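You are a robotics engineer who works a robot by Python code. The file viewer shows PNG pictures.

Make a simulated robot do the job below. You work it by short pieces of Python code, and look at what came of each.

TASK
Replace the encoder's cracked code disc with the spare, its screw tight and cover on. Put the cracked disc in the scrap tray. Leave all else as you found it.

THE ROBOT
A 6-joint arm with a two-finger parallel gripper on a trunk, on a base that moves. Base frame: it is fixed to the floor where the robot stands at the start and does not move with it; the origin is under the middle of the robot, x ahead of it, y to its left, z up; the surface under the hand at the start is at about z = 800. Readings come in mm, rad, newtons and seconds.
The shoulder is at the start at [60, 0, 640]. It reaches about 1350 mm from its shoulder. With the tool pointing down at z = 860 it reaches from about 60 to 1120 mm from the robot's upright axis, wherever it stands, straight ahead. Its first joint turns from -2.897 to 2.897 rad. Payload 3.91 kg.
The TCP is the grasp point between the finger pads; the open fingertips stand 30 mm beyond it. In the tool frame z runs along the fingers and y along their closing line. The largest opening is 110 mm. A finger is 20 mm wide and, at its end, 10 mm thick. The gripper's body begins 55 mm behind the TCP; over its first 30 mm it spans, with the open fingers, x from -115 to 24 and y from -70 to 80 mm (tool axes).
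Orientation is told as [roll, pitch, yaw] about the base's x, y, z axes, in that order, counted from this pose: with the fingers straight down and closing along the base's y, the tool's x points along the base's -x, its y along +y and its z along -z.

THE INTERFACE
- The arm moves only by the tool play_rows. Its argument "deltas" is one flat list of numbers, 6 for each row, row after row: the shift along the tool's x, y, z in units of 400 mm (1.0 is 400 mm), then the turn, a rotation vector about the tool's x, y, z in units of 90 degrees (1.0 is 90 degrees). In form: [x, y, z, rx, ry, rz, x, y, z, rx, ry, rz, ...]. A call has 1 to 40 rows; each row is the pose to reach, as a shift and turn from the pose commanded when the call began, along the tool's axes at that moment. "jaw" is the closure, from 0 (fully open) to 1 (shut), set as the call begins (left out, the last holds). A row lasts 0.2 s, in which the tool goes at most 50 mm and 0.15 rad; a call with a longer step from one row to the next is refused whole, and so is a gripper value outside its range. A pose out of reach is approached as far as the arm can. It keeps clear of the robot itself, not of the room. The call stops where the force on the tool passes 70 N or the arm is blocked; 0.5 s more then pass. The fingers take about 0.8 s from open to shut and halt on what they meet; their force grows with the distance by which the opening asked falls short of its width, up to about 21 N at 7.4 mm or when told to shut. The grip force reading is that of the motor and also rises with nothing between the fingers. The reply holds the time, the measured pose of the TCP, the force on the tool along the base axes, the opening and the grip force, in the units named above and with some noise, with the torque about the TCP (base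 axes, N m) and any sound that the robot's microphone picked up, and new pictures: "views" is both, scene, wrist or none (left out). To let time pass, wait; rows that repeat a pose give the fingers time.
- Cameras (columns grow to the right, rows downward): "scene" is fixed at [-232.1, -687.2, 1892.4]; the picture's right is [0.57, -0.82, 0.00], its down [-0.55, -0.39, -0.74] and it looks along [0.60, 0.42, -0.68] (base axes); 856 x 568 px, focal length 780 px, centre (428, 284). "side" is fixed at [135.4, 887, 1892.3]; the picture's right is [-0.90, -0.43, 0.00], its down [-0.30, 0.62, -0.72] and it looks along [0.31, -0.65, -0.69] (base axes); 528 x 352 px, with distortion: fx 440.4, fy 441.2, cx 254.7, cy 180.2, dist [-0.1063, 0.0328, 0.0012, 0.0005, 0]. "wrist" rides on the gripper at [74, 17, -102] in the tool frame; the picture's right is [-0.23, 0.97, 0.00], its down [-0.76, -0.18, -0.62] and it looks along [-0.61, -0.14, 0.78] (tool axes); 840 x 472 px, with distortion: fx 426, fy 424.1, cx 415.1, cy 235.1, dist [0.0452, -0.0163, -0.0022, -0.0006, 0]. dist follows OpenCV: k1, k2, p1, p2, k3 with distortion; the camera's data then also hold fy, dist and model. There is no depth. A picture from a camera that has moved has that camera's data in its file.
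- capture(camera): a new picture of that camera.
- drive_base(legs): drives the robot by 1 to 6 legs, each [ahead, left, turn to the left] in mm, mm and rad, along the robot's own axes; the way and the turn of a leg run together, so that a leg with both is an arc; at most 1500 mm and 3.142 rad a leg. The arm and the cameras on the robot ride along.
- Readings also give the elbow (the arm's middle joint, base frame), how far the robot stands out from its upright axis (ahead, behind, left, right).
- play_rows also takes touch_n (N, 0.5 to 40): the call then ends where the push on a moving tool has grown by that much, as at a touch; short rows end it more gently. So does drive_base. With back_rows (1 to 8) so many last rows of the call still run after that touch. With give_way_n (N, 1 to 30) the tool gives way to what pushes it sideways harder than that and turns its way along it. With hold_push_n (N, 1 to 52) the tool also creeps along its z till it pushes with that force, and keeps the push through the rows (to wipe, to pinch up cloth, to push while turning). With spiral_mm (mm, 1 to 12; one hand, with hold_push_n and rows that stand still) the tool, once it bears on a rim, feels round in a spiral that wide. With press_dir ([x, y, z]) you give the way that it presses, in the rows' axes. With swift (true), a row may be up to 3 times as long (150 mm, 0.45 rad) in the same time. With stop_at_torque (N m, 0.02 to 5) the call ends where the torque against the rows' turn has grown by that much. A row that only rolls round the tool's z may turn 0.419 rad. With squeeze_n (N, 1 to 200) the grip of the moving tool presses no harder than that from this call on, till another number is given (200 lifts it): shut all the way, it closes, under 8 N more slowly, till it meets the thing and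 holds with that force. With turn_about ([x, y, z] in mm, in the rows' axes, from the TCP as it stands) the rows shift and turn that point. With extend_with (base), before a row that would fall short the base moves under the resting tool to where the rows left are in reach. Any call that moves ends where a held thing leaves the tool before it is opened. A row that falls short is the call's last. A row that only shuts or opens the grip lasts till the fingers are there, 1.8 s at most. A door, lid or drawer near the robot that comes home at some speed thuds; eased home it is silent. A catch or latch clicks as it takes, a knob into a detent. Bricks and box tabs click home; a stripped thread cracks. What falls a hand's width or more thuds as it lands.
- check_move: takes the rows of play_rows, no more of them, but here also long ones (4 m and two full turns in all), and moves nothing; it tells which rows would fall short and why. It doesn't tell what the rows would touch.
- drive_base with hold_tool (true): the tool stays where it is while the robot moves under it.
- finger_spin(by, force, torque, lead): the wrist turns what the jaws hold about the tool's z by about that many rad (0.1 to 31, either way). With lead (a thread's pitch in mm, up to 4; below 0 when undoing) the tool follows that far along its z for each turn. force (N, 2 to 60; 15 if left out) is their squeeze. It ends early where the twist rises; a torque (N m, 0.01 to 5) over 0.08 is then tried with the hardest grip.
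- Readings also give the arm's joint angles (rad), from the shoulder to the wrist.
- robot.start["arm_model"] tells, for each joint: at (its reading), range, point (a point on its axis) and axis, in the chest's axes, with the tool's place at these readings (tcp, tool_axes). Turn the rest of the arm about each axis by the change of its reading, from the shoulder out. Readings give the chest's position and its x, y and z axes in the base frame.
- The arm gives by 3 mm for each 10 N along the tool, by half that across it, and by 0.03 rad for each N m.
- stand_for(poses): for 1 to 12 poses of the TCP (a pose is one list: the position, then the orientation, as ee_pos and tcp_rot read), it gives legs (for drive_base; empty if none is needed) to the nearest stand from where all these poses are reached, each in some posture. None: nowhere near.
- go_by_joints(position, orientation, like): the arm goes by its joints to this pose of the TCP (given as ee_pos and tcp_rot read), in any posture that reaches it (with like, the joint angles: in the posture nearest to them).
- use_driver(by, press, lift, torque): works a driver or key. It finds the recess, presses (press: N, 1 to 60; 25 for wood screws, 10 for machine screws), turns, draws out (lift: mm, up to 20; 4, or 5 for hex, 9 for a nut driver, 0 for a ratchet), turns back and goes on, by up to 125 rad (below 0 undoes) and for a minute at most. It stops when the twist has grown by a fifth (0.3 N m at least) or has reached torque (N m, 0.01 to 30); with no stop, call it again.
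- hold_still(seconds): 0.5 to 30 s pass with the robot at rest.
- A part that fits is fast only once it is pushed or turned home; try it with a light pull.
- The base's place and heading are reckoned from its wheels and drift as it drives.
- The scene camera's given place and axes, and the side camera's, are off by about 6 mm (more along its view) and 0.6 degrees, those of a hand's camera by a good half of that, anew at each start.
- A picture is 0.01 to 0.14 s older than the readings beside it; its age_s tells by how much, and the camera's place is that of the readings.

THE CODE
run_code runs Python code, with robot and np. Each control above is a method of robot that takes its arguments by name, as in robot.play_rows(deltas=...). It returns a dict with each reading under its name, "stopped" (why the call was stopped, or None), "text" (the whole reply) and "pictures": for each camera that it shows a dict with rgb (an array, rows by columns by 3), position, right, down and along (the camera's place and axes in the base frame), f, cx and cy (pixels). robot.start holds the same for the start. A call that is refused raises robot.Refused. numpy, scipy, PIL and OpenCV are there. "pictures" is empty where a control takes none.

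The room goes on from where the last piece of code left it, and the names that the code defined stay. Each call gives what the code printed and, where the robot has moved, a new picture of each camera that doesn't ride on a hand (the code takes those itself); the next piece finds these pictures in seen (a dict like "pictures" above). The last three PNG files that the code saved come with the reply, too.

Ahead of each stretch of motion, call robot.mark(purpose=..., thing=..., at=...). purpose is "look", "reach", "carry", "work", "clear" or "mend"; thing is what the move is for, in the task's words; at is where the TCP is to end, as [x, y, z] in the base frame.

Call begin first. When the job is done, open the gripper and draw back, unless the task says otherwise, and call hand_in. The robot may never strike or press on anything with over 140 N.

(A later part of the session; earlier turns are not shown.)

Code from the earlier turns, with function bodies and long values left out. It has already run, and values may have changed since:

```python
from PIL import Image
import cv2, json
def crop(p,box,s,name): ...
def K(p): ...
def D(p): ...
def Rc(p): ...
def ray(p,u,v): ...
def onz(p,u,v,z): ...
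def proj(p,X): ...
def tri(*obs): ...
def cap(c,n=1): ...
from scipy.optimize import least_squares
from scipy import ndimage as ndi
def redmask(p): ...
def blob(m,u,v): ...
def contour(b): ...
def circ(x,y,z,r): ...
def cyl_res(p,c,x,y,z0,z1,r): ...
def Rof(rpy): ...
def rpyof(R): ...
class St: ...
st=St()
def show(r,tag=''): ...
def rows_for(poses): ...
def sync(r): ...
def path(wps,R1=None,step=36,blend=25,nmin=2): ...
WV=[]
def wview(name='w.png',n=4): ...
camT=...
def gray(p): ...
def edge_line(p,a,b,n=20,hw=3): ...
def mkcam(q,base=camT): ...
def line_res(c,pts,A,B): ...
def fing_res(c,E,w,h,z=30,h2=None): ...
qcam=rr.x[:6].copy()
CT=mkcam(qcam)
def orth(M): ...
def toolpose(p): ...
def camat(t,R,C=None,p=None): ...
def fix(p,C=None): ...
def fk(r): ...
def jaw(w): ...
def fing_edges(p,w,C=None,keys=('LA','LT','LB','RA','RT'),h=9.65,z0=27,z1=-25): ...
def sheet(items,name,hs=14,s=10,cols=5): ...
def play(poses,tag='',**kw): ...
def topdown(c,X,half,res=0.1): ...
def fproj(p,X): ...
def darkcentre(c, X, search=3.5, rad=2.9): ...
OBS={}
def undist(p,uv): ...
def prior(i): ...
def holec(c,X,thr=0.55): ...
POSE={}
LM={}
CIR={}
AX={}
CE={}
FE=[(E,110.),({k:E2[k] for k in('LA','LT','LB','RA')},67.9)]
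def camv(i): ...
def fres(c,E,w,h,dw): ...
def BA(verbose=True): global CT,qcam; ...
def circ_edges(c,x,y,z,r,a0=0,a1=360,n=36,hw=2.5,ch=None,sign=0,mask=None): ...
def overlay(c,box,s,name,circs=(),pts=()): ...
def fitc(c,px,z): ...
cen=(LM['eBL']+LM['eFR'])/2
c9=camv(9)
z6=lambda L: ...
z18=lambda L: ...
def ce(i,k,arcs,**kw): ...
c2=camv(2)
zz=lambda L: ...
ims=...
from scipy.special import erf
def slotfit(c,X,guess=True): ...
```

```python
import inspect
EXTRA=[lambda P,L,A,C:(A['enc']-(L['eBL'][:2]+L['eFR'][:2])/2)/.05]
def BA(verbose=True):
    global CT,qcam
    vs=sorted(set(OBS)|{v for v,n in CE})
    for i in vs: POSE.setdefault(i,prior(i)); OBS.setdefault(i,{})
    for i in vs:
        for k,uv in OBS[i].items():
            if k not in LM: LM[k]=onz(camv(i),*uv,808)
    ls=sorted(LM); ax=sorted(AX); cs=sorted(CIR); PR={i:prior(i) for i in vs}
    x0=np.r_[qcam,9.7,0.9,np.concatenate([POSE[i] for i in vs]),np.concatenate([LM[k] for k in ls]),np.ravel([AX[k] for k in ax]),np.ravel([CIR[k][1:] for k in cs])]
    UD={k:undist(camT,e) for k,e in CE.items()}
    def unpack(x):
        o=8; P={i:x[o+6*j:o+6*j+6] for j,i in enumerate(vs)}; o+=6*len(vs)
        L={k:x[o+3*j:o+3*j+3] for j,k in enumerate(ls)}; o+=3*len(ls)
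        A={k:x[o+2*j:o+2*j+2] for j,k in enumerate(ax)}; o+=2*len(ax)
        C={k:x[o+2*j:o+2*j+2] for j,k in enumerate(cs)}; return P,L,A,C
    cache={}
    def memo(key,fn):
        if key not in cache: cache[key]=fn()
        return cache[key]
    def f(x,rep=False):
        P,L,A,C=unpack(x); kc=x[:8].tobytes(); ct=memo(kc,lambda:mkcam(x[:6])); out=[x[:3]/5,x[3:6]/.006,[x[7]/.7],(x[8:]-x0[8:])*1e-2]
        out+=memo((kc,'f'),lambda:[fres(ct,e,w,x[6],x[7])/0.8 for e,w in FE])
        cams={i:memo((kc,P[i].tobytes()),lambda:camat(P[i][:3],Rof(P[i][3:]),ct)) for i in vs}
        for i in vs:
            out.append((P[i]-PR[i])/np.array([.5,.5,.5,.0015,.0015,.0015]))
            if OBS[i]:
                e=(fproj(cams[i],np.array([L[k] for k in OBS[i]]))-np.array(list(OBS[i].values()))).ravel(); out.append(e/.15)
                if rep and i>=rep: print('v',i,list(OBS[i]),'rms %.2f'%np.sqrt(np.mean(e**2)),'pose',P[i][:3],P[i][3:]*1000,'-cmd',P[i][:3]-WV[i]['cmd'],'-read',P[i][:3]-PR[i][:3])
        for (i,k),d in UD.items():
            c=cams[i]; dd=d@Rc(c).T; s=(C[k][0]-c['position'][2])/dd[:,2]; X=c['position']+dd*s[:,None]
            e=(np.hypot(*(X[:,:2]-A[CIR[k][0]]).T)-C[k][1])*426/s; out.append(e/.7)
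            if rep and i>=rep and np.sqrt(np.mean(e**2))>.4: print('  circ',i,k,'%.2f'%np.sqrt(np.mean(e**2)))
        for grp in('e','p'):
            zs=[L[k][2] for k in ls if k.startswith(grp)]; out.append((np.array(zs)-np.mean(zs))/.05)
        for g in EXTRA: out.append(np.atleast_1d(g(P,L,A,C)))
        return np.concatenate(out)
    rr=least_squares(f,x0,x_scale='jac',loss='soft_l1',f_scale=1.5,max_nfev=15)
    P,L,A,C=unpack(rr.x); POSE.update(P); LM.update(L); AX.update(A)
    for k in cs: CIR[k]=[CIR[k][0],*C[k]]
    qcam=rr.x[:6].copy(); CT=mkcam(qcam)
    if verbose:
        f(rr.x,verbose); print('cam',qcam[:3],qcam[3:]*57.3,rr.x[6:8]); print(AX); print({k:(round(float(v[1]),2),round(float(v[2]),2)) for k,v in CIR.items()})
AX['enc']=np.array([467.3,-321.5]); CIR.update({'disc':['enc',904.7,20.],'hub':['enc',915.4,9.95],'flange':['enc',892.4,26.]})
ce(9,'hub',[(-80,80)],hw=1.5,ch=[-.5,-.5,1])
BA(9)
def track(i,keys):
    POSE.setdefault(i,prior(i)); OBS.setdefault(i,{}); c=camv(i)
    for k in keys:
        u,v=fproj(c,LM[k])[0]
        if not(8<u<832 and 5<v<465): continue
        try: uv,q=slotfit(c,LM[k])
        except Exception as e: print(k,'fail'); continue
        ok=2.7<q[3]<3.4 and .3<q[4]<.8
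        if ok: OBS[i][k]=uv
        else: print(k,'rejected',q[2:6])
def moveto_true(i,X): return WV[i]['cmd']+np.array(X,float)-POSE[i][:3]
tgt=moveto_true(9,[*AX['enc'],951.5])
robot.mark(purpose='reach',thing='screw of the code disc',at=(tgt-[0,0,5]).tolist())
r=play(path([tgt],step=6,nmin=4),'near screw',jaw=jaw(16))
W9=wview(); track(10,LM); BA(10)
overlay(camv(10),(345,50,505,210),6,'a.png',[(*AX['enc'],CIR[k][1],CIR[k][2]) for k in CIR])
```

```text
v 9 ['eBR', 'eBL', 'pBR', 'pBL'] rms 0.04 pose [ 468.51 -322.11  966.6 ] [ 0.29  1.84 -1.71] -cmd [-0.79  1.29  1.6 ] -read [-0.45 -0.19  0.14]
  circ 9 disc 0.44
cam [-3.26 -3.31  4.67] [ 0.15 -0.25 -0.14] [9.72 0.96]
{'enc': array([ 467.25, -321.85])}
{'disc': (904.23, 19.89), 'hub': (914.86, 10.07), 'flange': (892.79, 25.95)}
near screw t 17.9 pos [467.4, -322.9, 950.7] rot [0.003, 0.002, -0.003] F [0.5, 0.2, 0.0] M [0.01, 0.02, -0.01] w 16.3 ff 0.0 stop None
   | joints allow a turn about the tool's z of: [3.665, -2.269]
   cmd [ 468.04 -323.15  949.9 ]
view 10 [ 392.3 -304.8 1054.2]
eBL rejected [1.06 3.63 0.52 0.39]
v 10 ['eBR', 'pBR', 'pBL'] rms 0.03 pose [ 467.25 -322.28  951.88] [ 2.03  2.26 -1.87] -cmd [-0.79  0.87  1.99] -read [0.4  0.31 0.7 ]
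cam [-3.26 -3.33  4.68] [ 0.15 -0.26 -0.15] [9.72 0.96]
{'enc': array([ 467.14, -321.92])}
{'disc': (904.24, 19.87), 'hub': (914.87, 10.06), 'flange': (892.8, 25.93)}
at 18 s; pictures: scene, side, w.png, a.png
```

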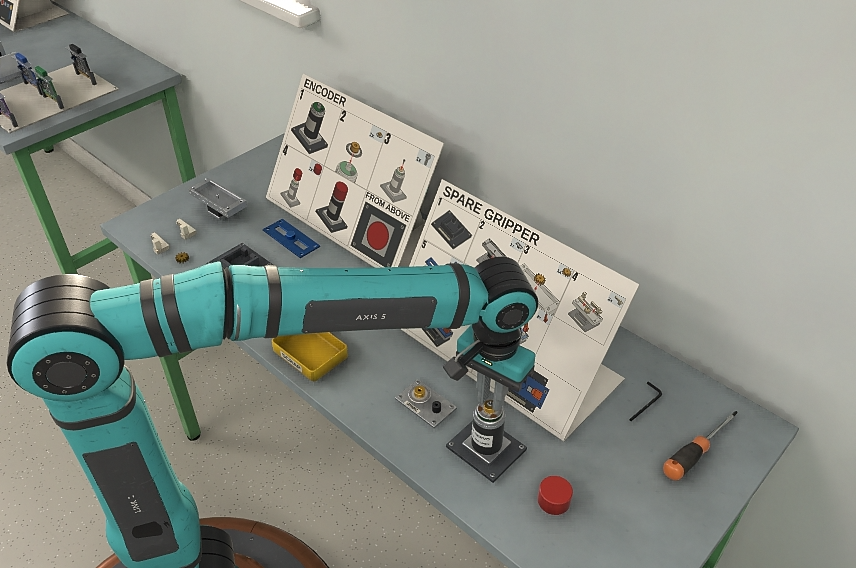

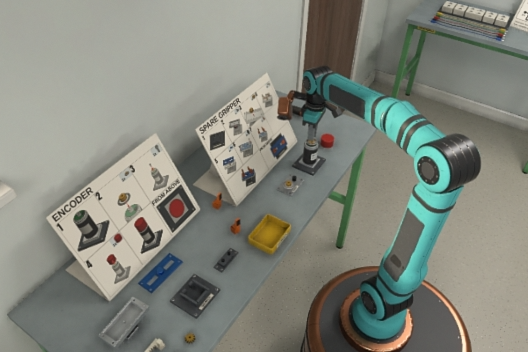

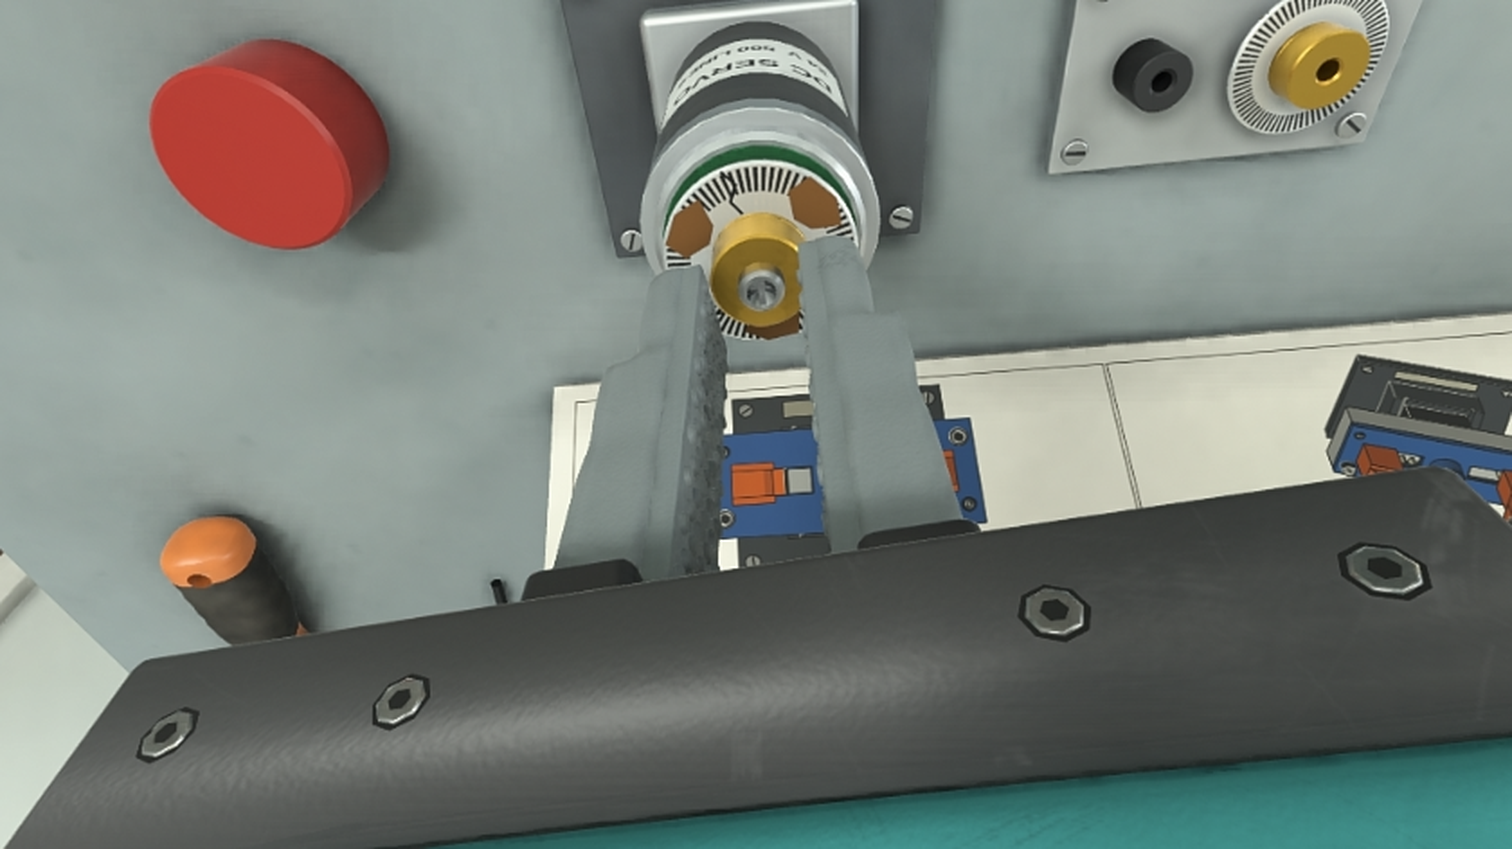

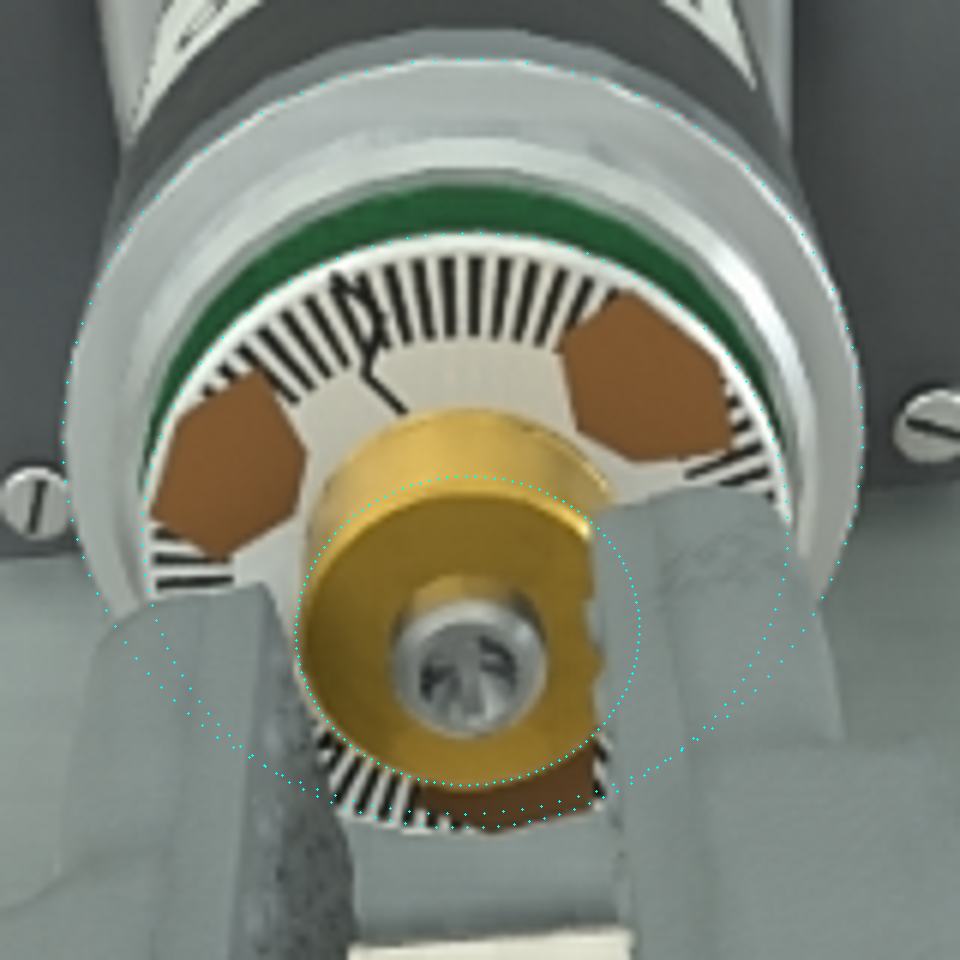

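```python
p0=st.p+[-0.05,0.3,0]
robot.mark(purpose='reach',thing='screw of the code disc',at=(p0-[0,0,6]).tolist())
ps=[(p0-[0,0,d],st.R) for d in (2,4,5,5.6,6.1,6.6,7.1,7.6,8.1,8.6,9.1)]
r=play(ps,'touch hub',touch_n=2.0)
st.p[:2]=p0[:2]
W10=wview(None); track(11,LM); BA(11)
overlay(camv(11),(345,50,505,210),6,'a.png',[(*AX['enc'],CIR[k][1],CIR[k][2]) for k in CIR])
```

```text
touch hub t 19.5 pos [467.6, -321.2, 947.4] rot [0.001, 0.002, -0.003] F [-0.1, 0.2, 1.2] M [-0.02, 0.01, 0.01] w 16.3 ff 0.1 stop stopped in row 5: the force on the tool changed by as much as was asked; the commanded pose now lies on the row's line, as far along as the tool got
   | joints allow a turn about the tool's z of: [3.665, -2.269]
   | stopped in row 5: the force on the tool changed by as much as was asked; the commanded pose now lies on the row's line, as far along as the tool got
   cmd [ 468.02 -323.04  946.55]
view 11 [ 393.1 -304.3 1050. ]
v 11 ['eBR', 'eBL', 'pBR', 'pBL'] rms 0.03 pose [ 467.42 -321.5   947.07] [ 0.3   2.75 -2.07] -cmd [-0.57  1.34  0.52] -read [ 0.05 -0.01 -0.39]
cam [-3.26 -3.34  4.67] [ 0.14 -0.25 -0.15] [9.72 0.96]
{'enc': array([ 467.12, -321.93])}
{'disc': (904.3, 19.88), 'hub': (914.93, 10.07), 'flange': (892.87, 25.93)}
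at 19 s; pictures: scene, side, a.png
```

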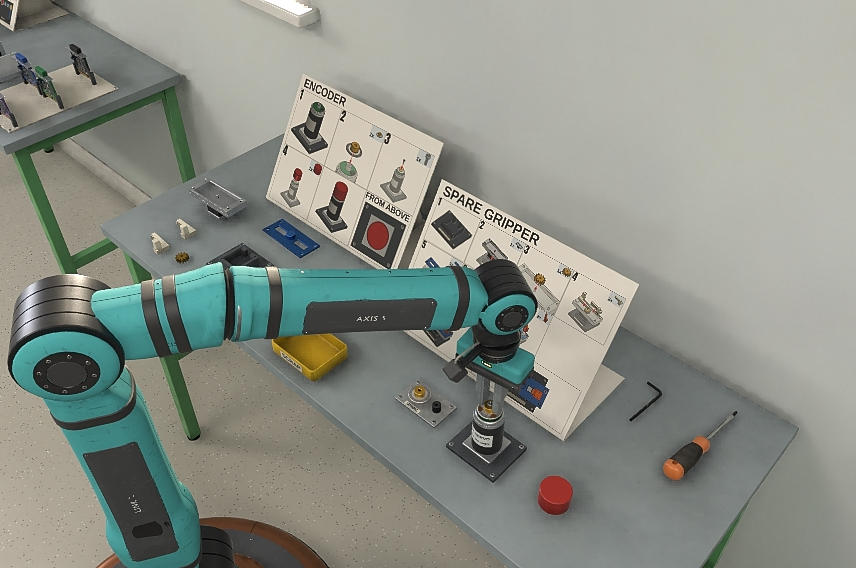

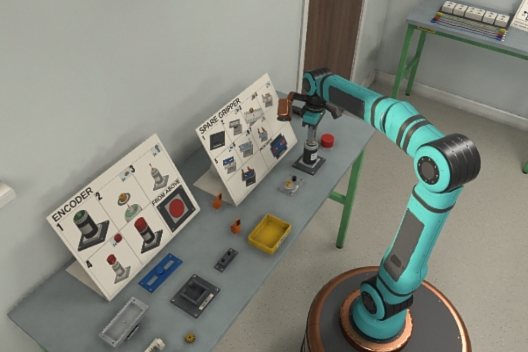

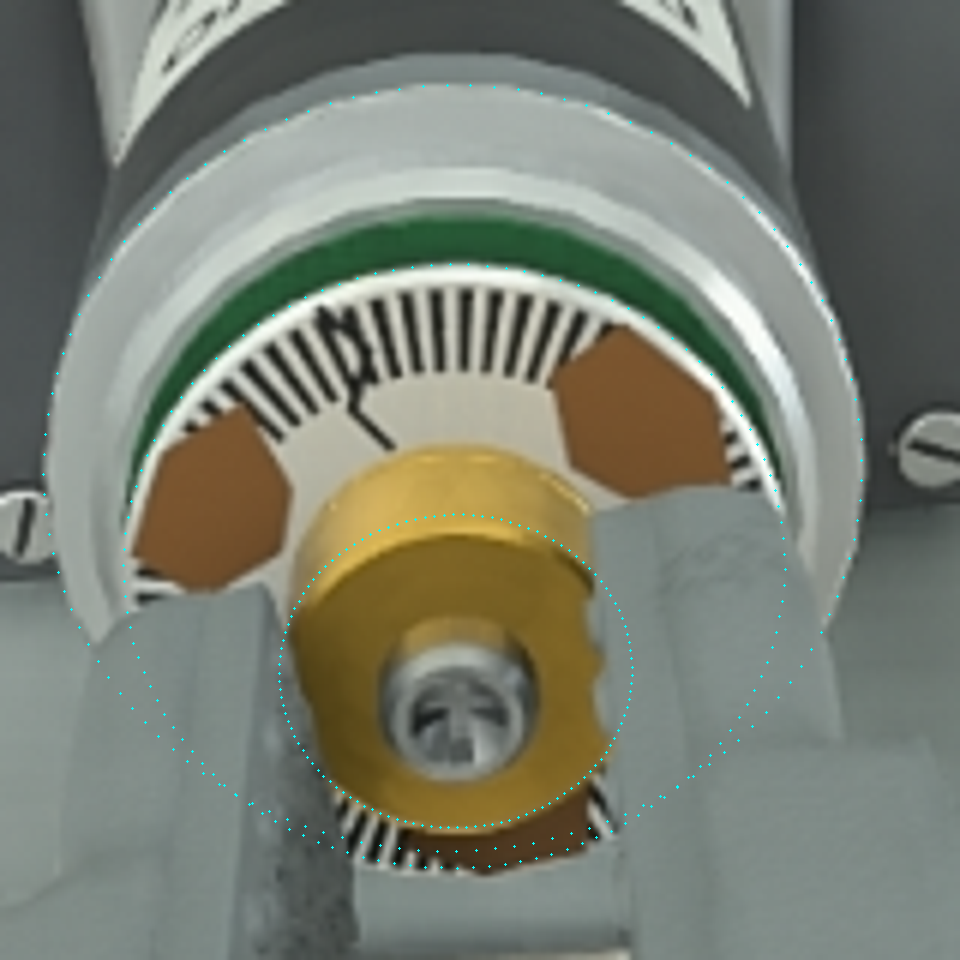

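```python
st.p[2]=945.0
tgt=st.p+[-0.6,-0.3,0.9]
robot.mark(purpose='reach',thing='screw of the code disc',at=tgt.tolist())
r=play([(tgt,st.R)],'ease')
W11=wview(None); track(12,LM); BA(12)
robot.mark(purpose='work',thing='screw of the code disc',at=(tgt+[0,0,.5]).tolist())
r=robot.finger_spin(by=-3.93,force=21,torque=0.3,lead=-0.8); st.last=r; print(r['text'])
W12=wview(); crop(W12,(345,70,505,230),6,'a.png')
```

```text
ease t 19.9 pos [465.6, -320.7, 947.3] rot [0.003, 0.002, -0.003] F [-0.4, 0.8, 0.0] M [0.02, -0.01, 0.0] w 16.3 ff 0.2 stop None
   | joints allow a turn about the tool's z of: [3.665, -2.269]
   cmd [ 467.39 -323.15  945.9 ]
view 12 [ 392.8 -303.5 1049.7]
v 12 ['eBR', 'eBL', 'pBR', 'pBL'] rms 0.03 pose [ 466.66 -321.26  947.39] [ 1.03  2.36 -2.04] -cmd [-0.74  1.88  1.49] -read [ 0.45 -0.56  0.17]
cam [-3.25 -3.35  4.68] [ 0.15 -0.26 -0.16] [9.72 0.97]
{'enc': array([ 467.1 , -321.86])}
{'disc': (904.24, 19.88), 'hub': (914.87, 10.07), 'flange': (892.8, 25.94)}
time: 31.3
ee_pos: [466.3, -323.1, 950.5]
tcp_rot: [0.003, -0.005, 0.777]
wrist_force: [-0.1, 0.3, 0.2]
mean force: [-0.47, 0.34, -1.86]
moment: [0.0, -0.02, -0.01]
gripper_width: 14.7
finger_force: 0.1
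joint angles: [0.674, -0.124, 0.0, 1.92, 0.005, 1.346, -1.454]
elbow: [38.3, 15.3, 1234.1]
robot x, y, heading: [-2.9, 0.8, 0.0]
stands out: [550.0, 305.0, 305.0, 388.0]
chest position: [62.4, -0.3, 639.6]
chest axes: [[1.0, 0.0, -0.0021], [0.0, 1.0, 0.0009], [0.0021, -0.0009, 1.0]]
fingers rolled: -3.927
strokes: 3
view 13 [ 401.1 -363.1 1052.6]
at 31 s; pictures: scene, side, w.png, a.png
```

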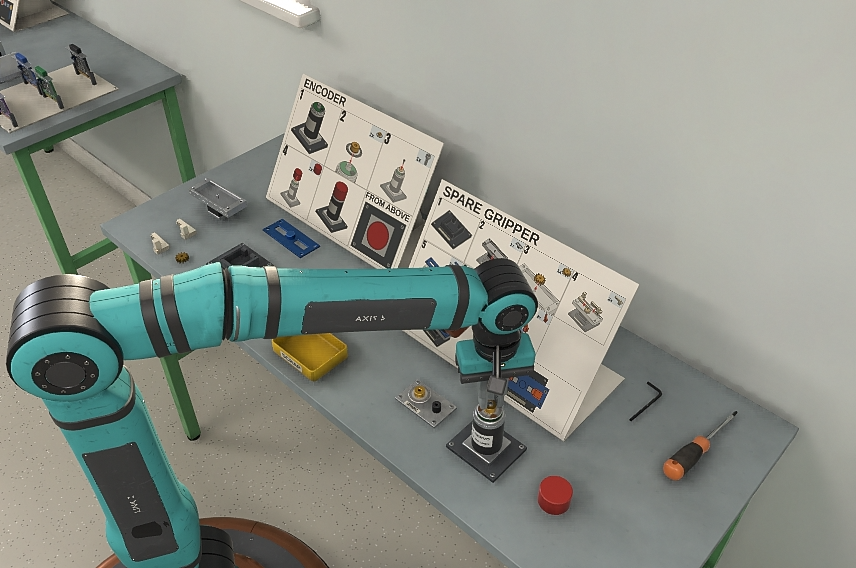

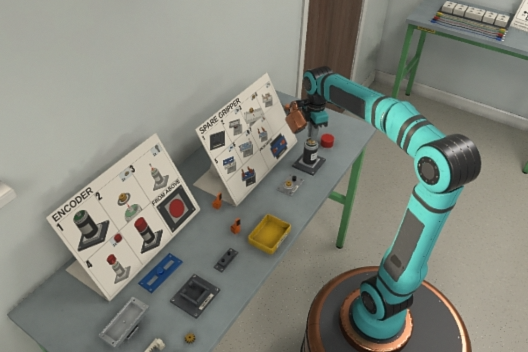

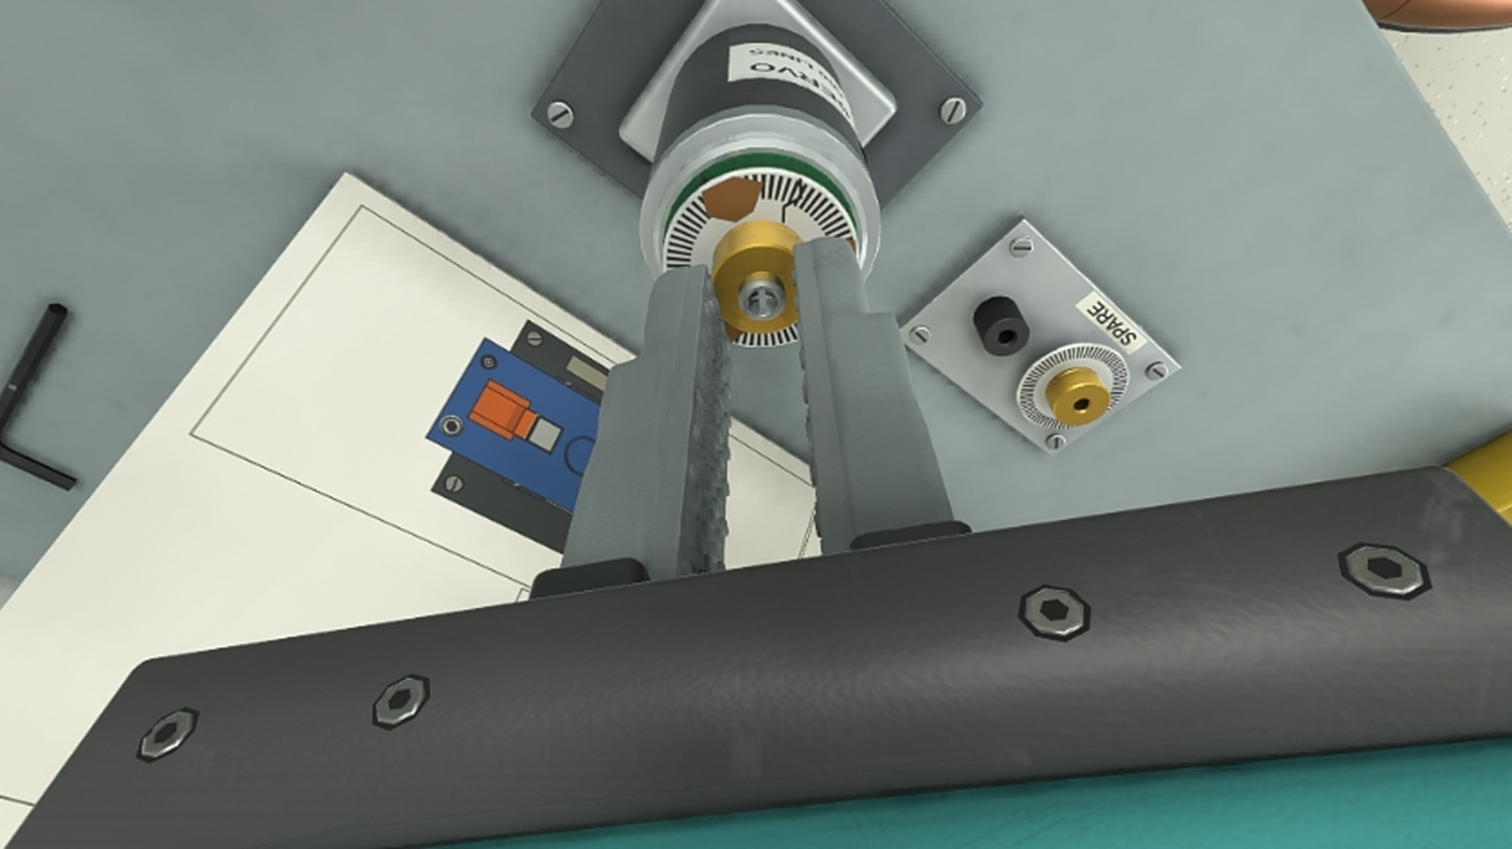

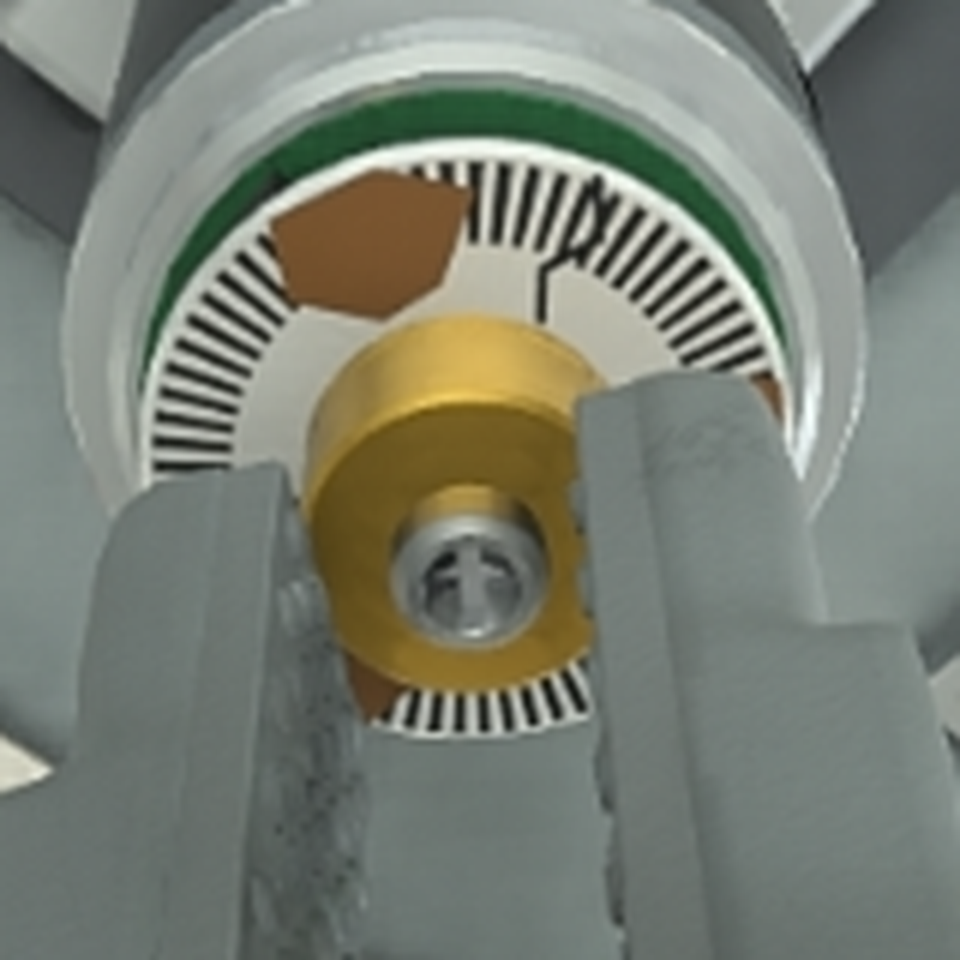

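```python
POSE[13]=prior(13); c=camv(13)
for k,(u,v),z in [('eFL',(953,110),809.1),('pFR',(1022,246),806.7),('pFL',(1157,371),806.7)]: LM[k]=onz(c,u/1.8-.3,v/1.8-.3,z)
track(13,['eBR','eFL','pBR','pBL','pFR','pFL']); BA(13)
for i in (10,11,12,13):
    ce(i,'disc',[(120,240)] if i<13 else [(165,290)],hw=2,ch=[-1,-1,-1]); ce(i,'flange',[(95,115),(-110,-85)] if i<13 else [(130,165),(-75,-35)],hw=2)
c=camv(13)
for n,L in {'sdisc':[(1017,395),(1131,378),(1075,343),(1060,430)],'shub':[(1052,405),(1109,402),(1080,427),(1080,380)],'post':[(984,337),(1029,334),(1007,356),(1006,316)]}.items():
    for z in(812,816,820,824): print(n,z,np.round(fitc(c,z18(L),z),2))
a=overlay(camv(12),(385,120,465,200),10,None,[(*AX['enc'],918.6,4.45),(*AX['enc'],*CIR['hub'][1:])])
b=overlay(camv(13),(385,120,465,200),10,None,[(*AX['enc'],918.6,4.45),(*AX['enc'],*CIR['hub'][1:])])
Image.fromarray(np.hstack([a,b])).save('a.png'); print(LM)
```

```text
v 13 ['eBR', 'eFL', 'pBR', 'pBL', 'pFR', 'pFL'] rms 0.04 pose [ 466.48 -322.88  950.62] [  1.09  -4.78 778.42] -cmd [-0.91  0.27  4.72] -read [-0.01  0.12 -0.  ]
cam [-3.28 -3.35  4.68] [ 0.15 -0.24 -0.16] [9.72 0.95]
{'enc': array([ 467.06, -321.87])}
{'disc': (904.3, 19.87), 'hub': (914.93, 10.06), 'flange': (892.85, 25.93)}
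sdisc 812 [ 489.06 -166.18   20.76]
sdisc 816 [ 487.65 -169.52   20.41]
sdisc 820 [ 486.24 -172.86   20.06]
sdisc 824 [ 484.82 -176.21   19.71]
shub 812 [ 493.21 -158.01   11.32]
shub 816 [ 491.72 -161.49   11.13]
shub 820 [ 490.24 -164.97   10.94]
shub 824 [ 488.76 -168.45   10.75]
post 812 [ 485.09 -204.07    8.38]
post 816 [ 483.74 -206.77    8.24]
post 820 [ 482.4  -209.47    8.1 ]
post 824 [ 481.05 -212.17    7.95]
{'eBR': array([ 498.48, -371.73,  809.12]), 'eBL': array([ 510.96, -282.58,  809.11]), 'pBR': array([ 503.45, -227.15,  806.43]), 'pBL': array([ 514.85, -146.05,  806.43]), 'eFR': array([ 423.16, -361.18,  809.11]), 'eFL': array([ 435.79, -272.07,  809.11]), 'pFR': array([ 458.05, -220.9 ,  806.43]), 'pFL': array([ 469.37, -139.56,  806.43])}
at 31 s; pictures: a.png
```

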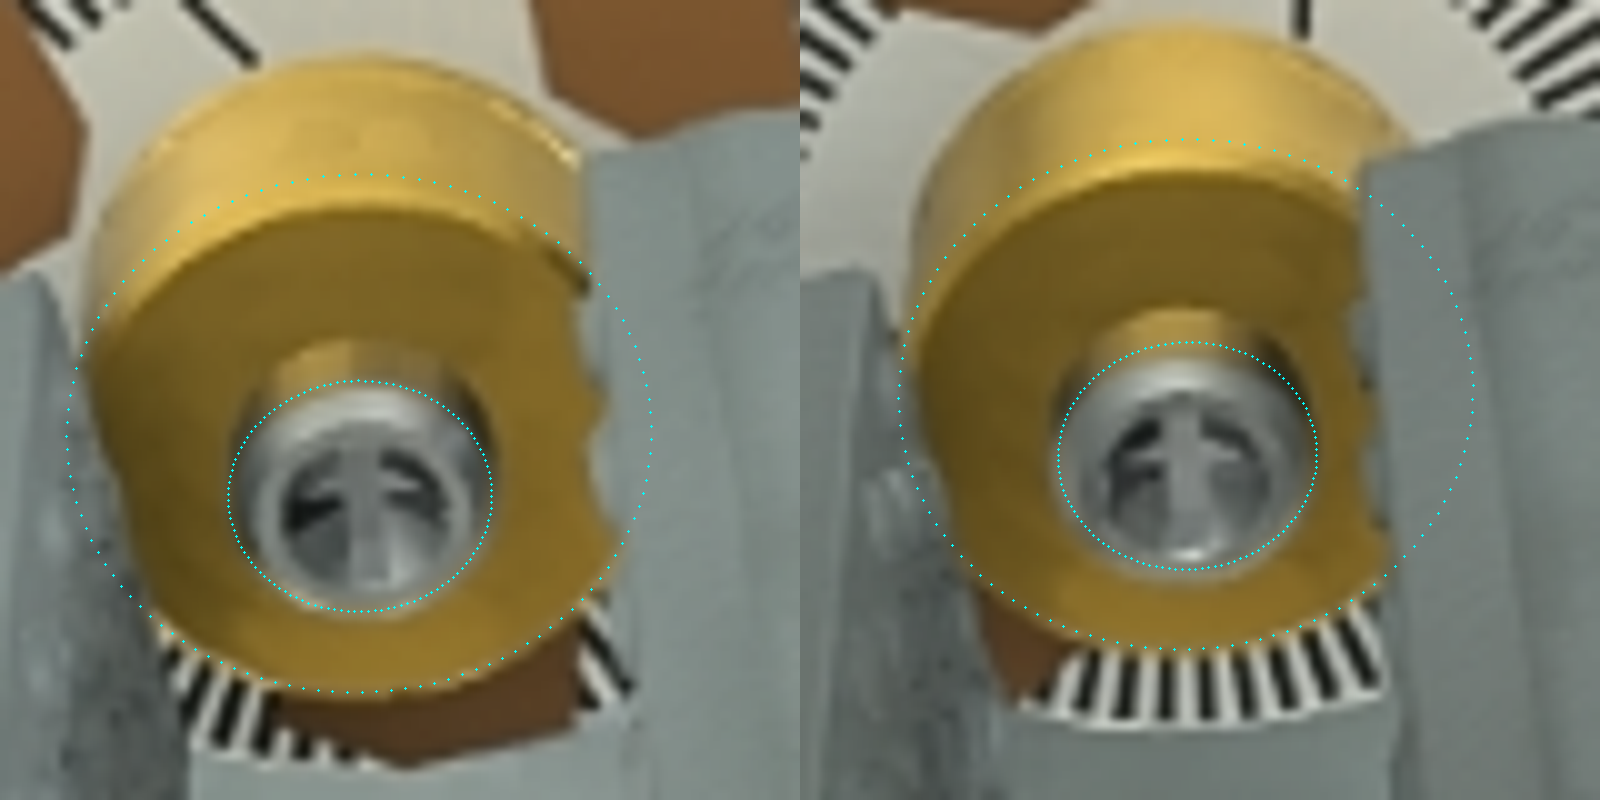

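```python
st.p=st.p+[0,0,3.2]; st.R=Rof([0,0,np.pi/4])
tgt=st.p+[0.2,0,-2.6]
robot.mark(purpose='reach',thing='screw of the code disc',at=tgt.tolist())
def rollpath(tgt,yaw0,yaw1):
    n=int(np.ceil(abs(yaw1-yaw0)/0.145))+2; w=np.ones(n); w[0]=w[-1]=.4; s=np.cumsum(w)/w.sum()
    return [(st.p+(tgt-st.p)*k,Rof([0,0,yaw0+(yaw1-yaw0)*k])) for k in s]
r=play(rollpath(tgt,np.pi/4,-np.pi/4),'back')
W13=wview(); track(14,['eBL','eFL','eFR','eBR']); BA(14)
overlay(camv(14),(385,120,465,200),10,'a.png',[(*AX['enc'],918.6,4.45),(*AX['enc'],*CIR['hub'][1:])]);
```

```text
back t 34.4 pos [466.9, -322.4, 947.6] rot [0.008, 0.002, -0.79] F [-0.1, 0.4, 0.2] M [0.0, 0.01, 0.01] w 14.7 ff 0.0 stop None
   | joints allow a turn about the tool's z of: [2.793, -3.142]
   cmd [ 467.59 -323.15  946.5 ]
view 14 [ 425.9 -257.5 1049.4]
eFR rejected [-1.35  3.61  0.53  0.35]
eBR rejected [ 1.52  0.01 10.32  0.92]
v 14 ['eBL'] rms 0.02 pose [ 466.89 -321.74  947.33] [   7.72    2.13 -790.88] -cmd [-0.71  1.41  0.83] -read [0.37 0.49 0.08]
cam [-3.29 -3.35  4.55] [ 0.14 -0.2  -0.16] [9.72 1.02]
{'enc': array([ 466.89, -321.93])}
{'disc': (904.47, 19.88), 'hub': (915.07, 10.06), 'flange': (892.44, 25.99)}
at 34 s; pictures: scene, side, w.png, a.png
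```

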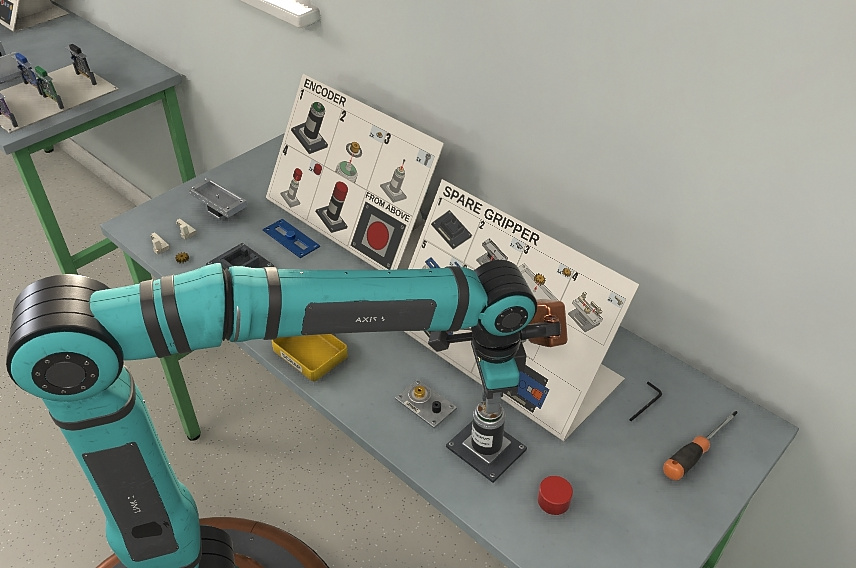

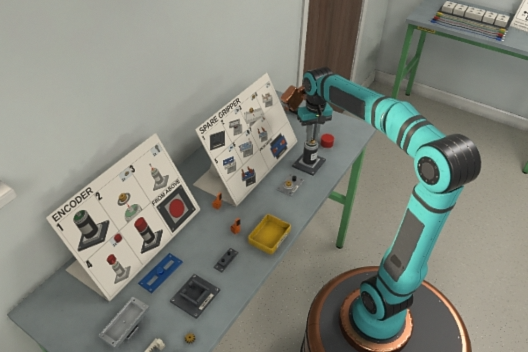

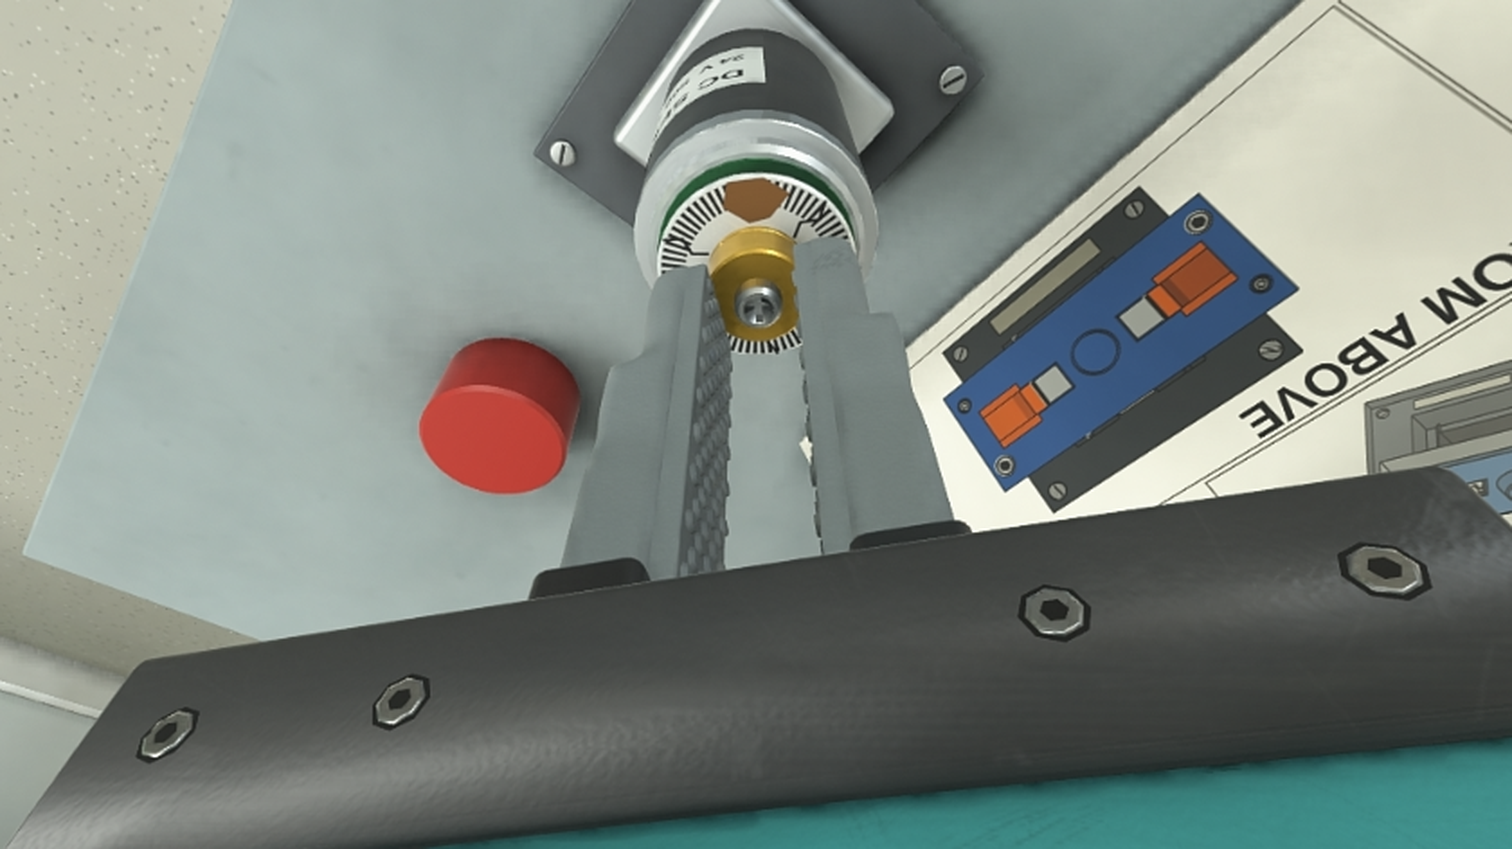

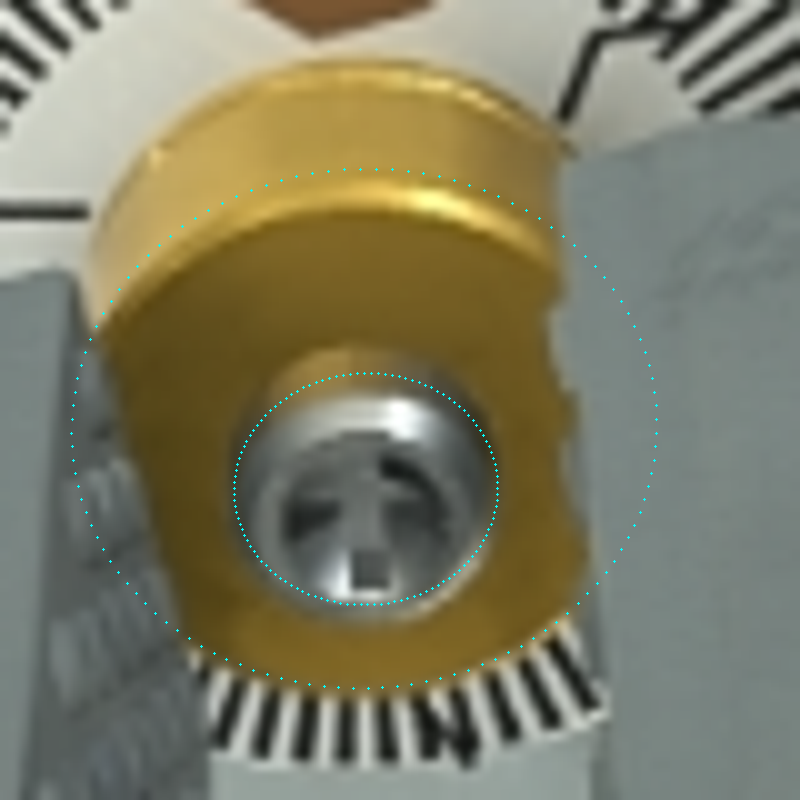

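```python
robot.mark(purpose='work',thing='screw of the code disc',at=(st.p+[0,0,1.6]).tolist())
r=robot.finger_spin(by=-12.566,force=21,lead=-0.8); st.last=r; print(r['text'])
W14=wview(); track(15,['eBR','eFL','pBR','pBL','pFR','pFL']); BA(15)
overlay(camv(15),(385,120,465,200),10,'a.png',[(*AX['enc'],918.6,4.45),(*AX['enc'],921.6,4.45),(*AX['enc'],*CIR['hub'][1:])]);
```

```text
time: 73.0
ee_pos: [466.6, -321.2, 950.4]
tcp_rot: [-0.002, -0.012, -0.795]
wrist_force: [0.7, 0.1, 0.4]
mean force: [0.73, -0.07, -1.24]
moment: [0.02, 0.02, -0.01]
gripper_width: 15.1
finger_force: 0.1
joint angles: [0.668, -0.129, 0.0, 1.925, -0.003, 1.333, 0.127]
elbow: [37.4, 20.7, 1234.1]
robot x, y, heading: [-2.9, 0.8, 0.0]
stands out: [606.0, 305.0, 305.0, 404.0]
chest position: [62.4, -0.3, 639.6]
chest axes: [[1.0, 0.0, -0.0021], [0.0, 1.0, 0.0009], [0.0021, -0.0009, 1.0]]
fingers rolled: -12.566
strokes: 6
view 15 [ 426.9 -254.2 1053.4]
eBR rejected [ -1.53 -59.94  -0.02   1.01]
cam [-3.29 -3.35  4.53] [ 0.14 -0.2  -0.16] [9.72 1.02]
{'enc': array([ 466.87, -321.93])}
{'disc': (904.49, 19.88), 'hub': (915.1, 10.06), 'flange': (892.46, 25.99)}
at 73 s; pictures: scene, side, w.png, a.png
```

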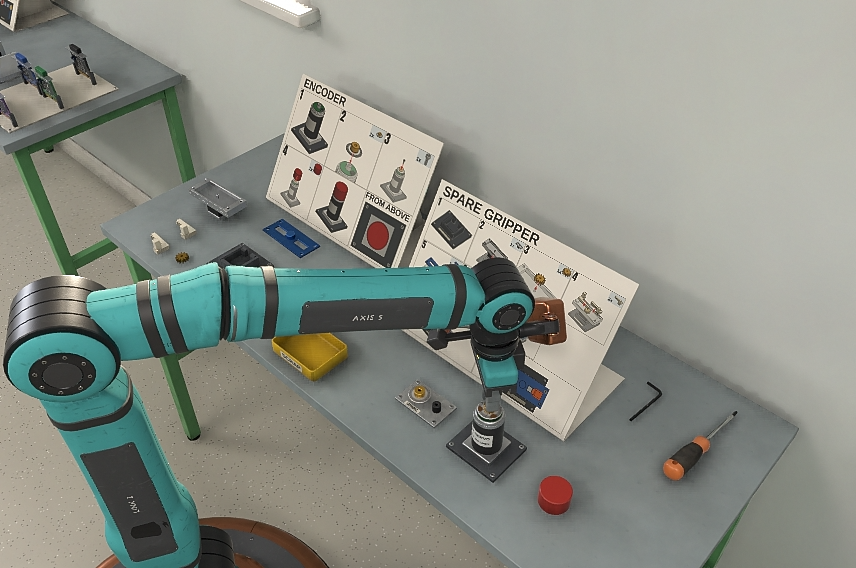

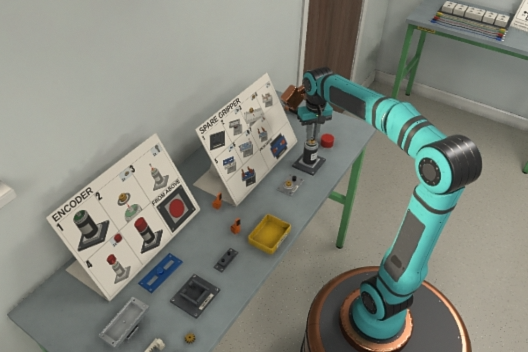

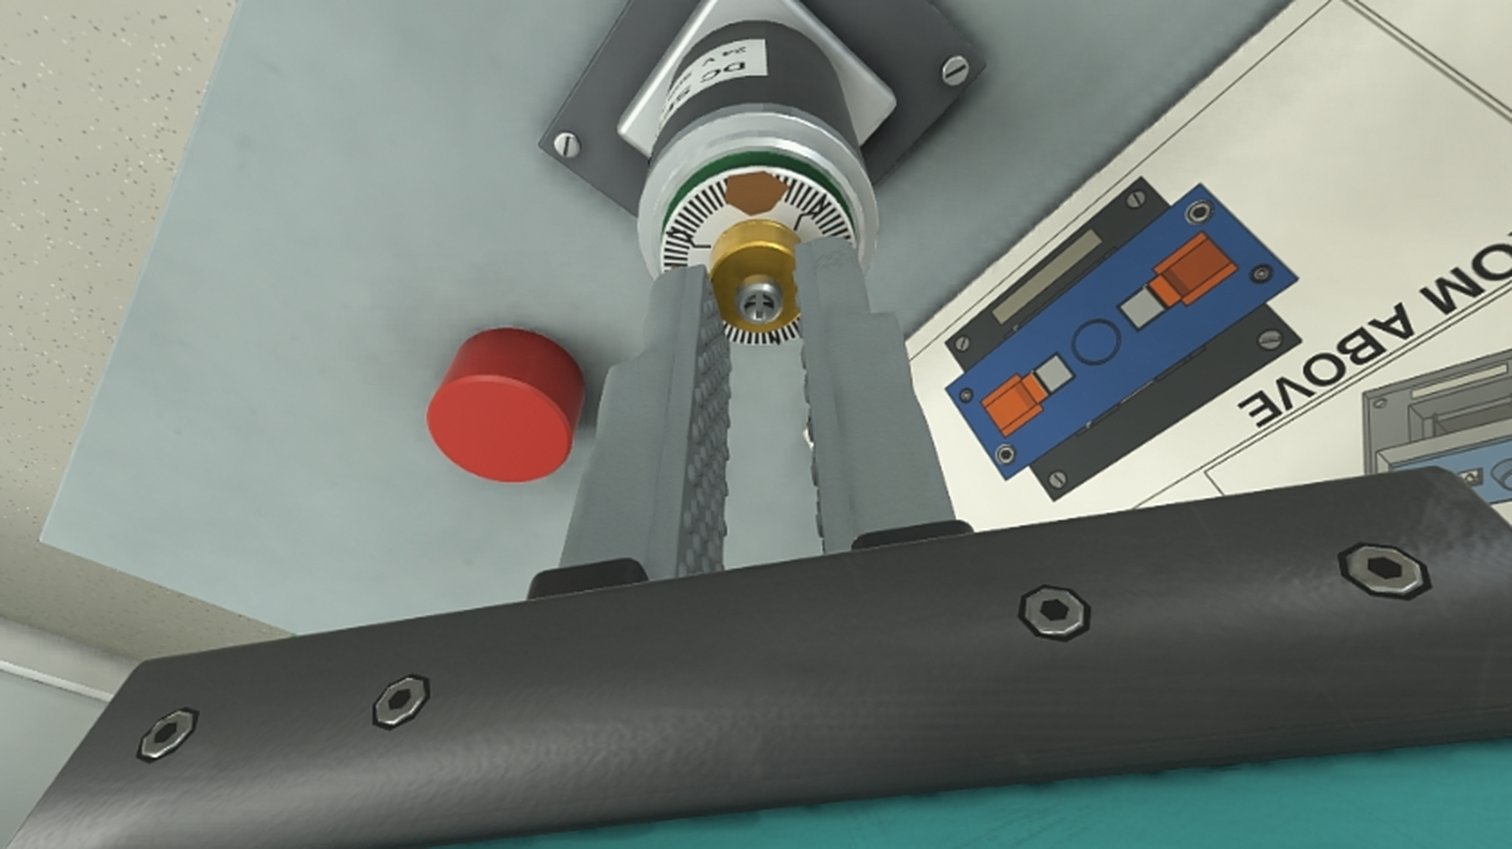

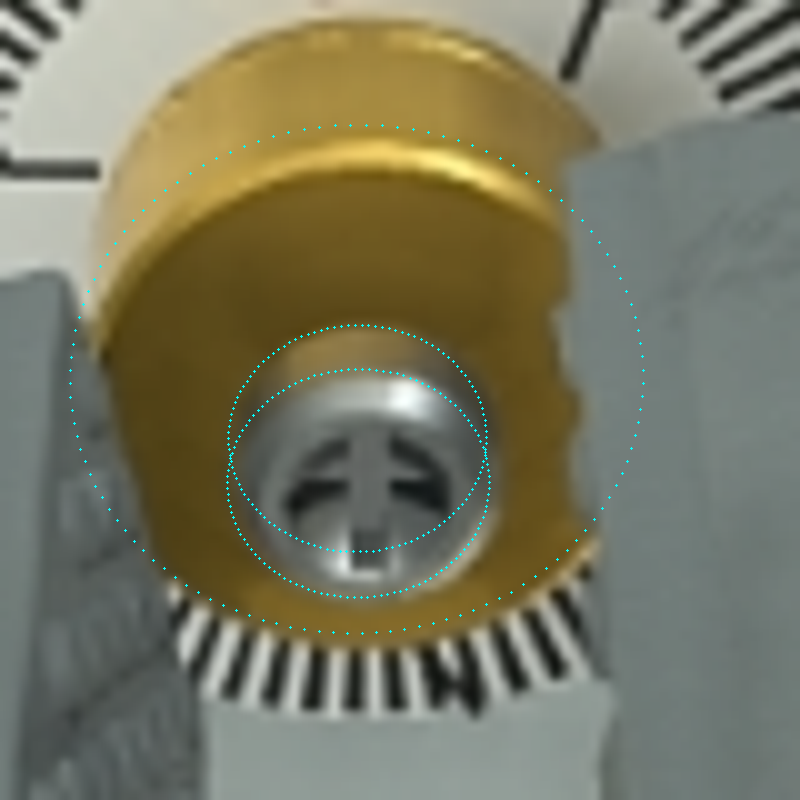

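```python
def track(i,keys):
    POSE.setdefault(i,prior(i)); OBS.setdefault(i,{}); c=camv(i)
    for k in keys:
        u,v=fproj(c,LM[k])[0]
        if not(8<u<832 and 5<v<465): continue
        try: uv,q=slotfit(c,LM[k])
        except Exception as e: print(k,'fail'); continue
        if 2.7<q[3]<3.4 and .3<q[4]<.8: OBS[i][k]=uv
        elif 3.4<=q[3]<4.2 and .3<q[4]<.8:
            # the slot's far end runs into the dark rim: take its near end
            X=onz(c,*uv,LM[k][2]); d=np.array([np.cos(q[2]),np.sin(q[2]),0]); d*=np.sign(d@(X-c['position'])); OBS[i][k]=fproj(c,X-d*(q[3]-3.04))[0]
        else: print(k,'rejected',q[2:6])
track(14,['eFR']); track(15,['eFR','eBL']); BA(14)
st.p=st.p+[0,0,3.1]
tgt=st.p+[0,0,-2.3]
robot.mark(purpose='work',thing='screw of the code disc',at=(tgt+[0,0,3]).tolist())
r=play([(tgt,st.R)],'lower')
r=robot.finger_spin(by=-31,force=21,lead=-0.8); st.last=r; print(r['text'])
W15=wview(); crop(W15,(345,70,505,230),6,'a.png')
```

```text
eFR rejected [-1.35 38.41  0.49  0.4 ]
v 14 ['eBL', 'eFR'] rms 0.02 pose [ 466.92 -321.67  947.4 ] [   7.78    2.14 -790.89] -cmd [-0.67  1.48  0.9 ] -read [0.4  0.56 0.16]
v 15 ['eBL'] rms 0.01 pose [ 466.54 -321.02  951.13] [  -2.84  -11.43 -795.84] -cmd [-1.05  2.13  4.63] -read [-0.32 -0.15 -0.09]
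cam [-3.3  -3.34  4.59] [ 0.15 -0.21 -0.15] [9.72 0.99]
{'enc': array([ 466.98, -321.91])}
{'disc': (904.36, 19.89), 'hub': (914.97, 10.06), 'flange': (892.33, 26.0)}
lower t 73.6 pos [466.2, -321.7, 947.6] rot [-0.002, -0.012, -0.795] F [0.0, -0.4, -0.5] M [-0.02, -0.02, 0.0] w 15.1 ff 0.1 stop None
   | joints allow a turn about the tool's z of: [2.793, -3.142]
   cmd [ 467.59 -323.15  947.3 ]
time: 95.5
ee_pos: [467.4, -321.5, 955.1]
tcp_rot: [-0.002, 0.003, 1.995]
wrist_force: [-0.1, 0.5, 0.2]
moment: [-0.02, 0.0, 0.04]
gripper_width: 7.9
finger_force: 20.4
joint angles: [0.67, -0.127, 0.0, 1.913, 0.002, 1.349, -2.665]
elbow: [35.7, 17.2, 1232.1]
robot x, y, heading: [-2.9, 0.8, 0.0]
stands out: [530.0, 305.0, 305.0, 419.0]
chest position: [62.4, -0.3, 639.6]
chest axes: [[1.0, 0.0, -0.0021], [0.0, 1.0, 0.0009], [0.0021, -0.0009, 1.0]]
fingers rolled: -9.076
strokes: 4
stopped: it has come off its thread and is still held
view 16 [ 481.2 -395.6 1057.4]
at 96 s; pictures: scene, side, w.png, a.png
```

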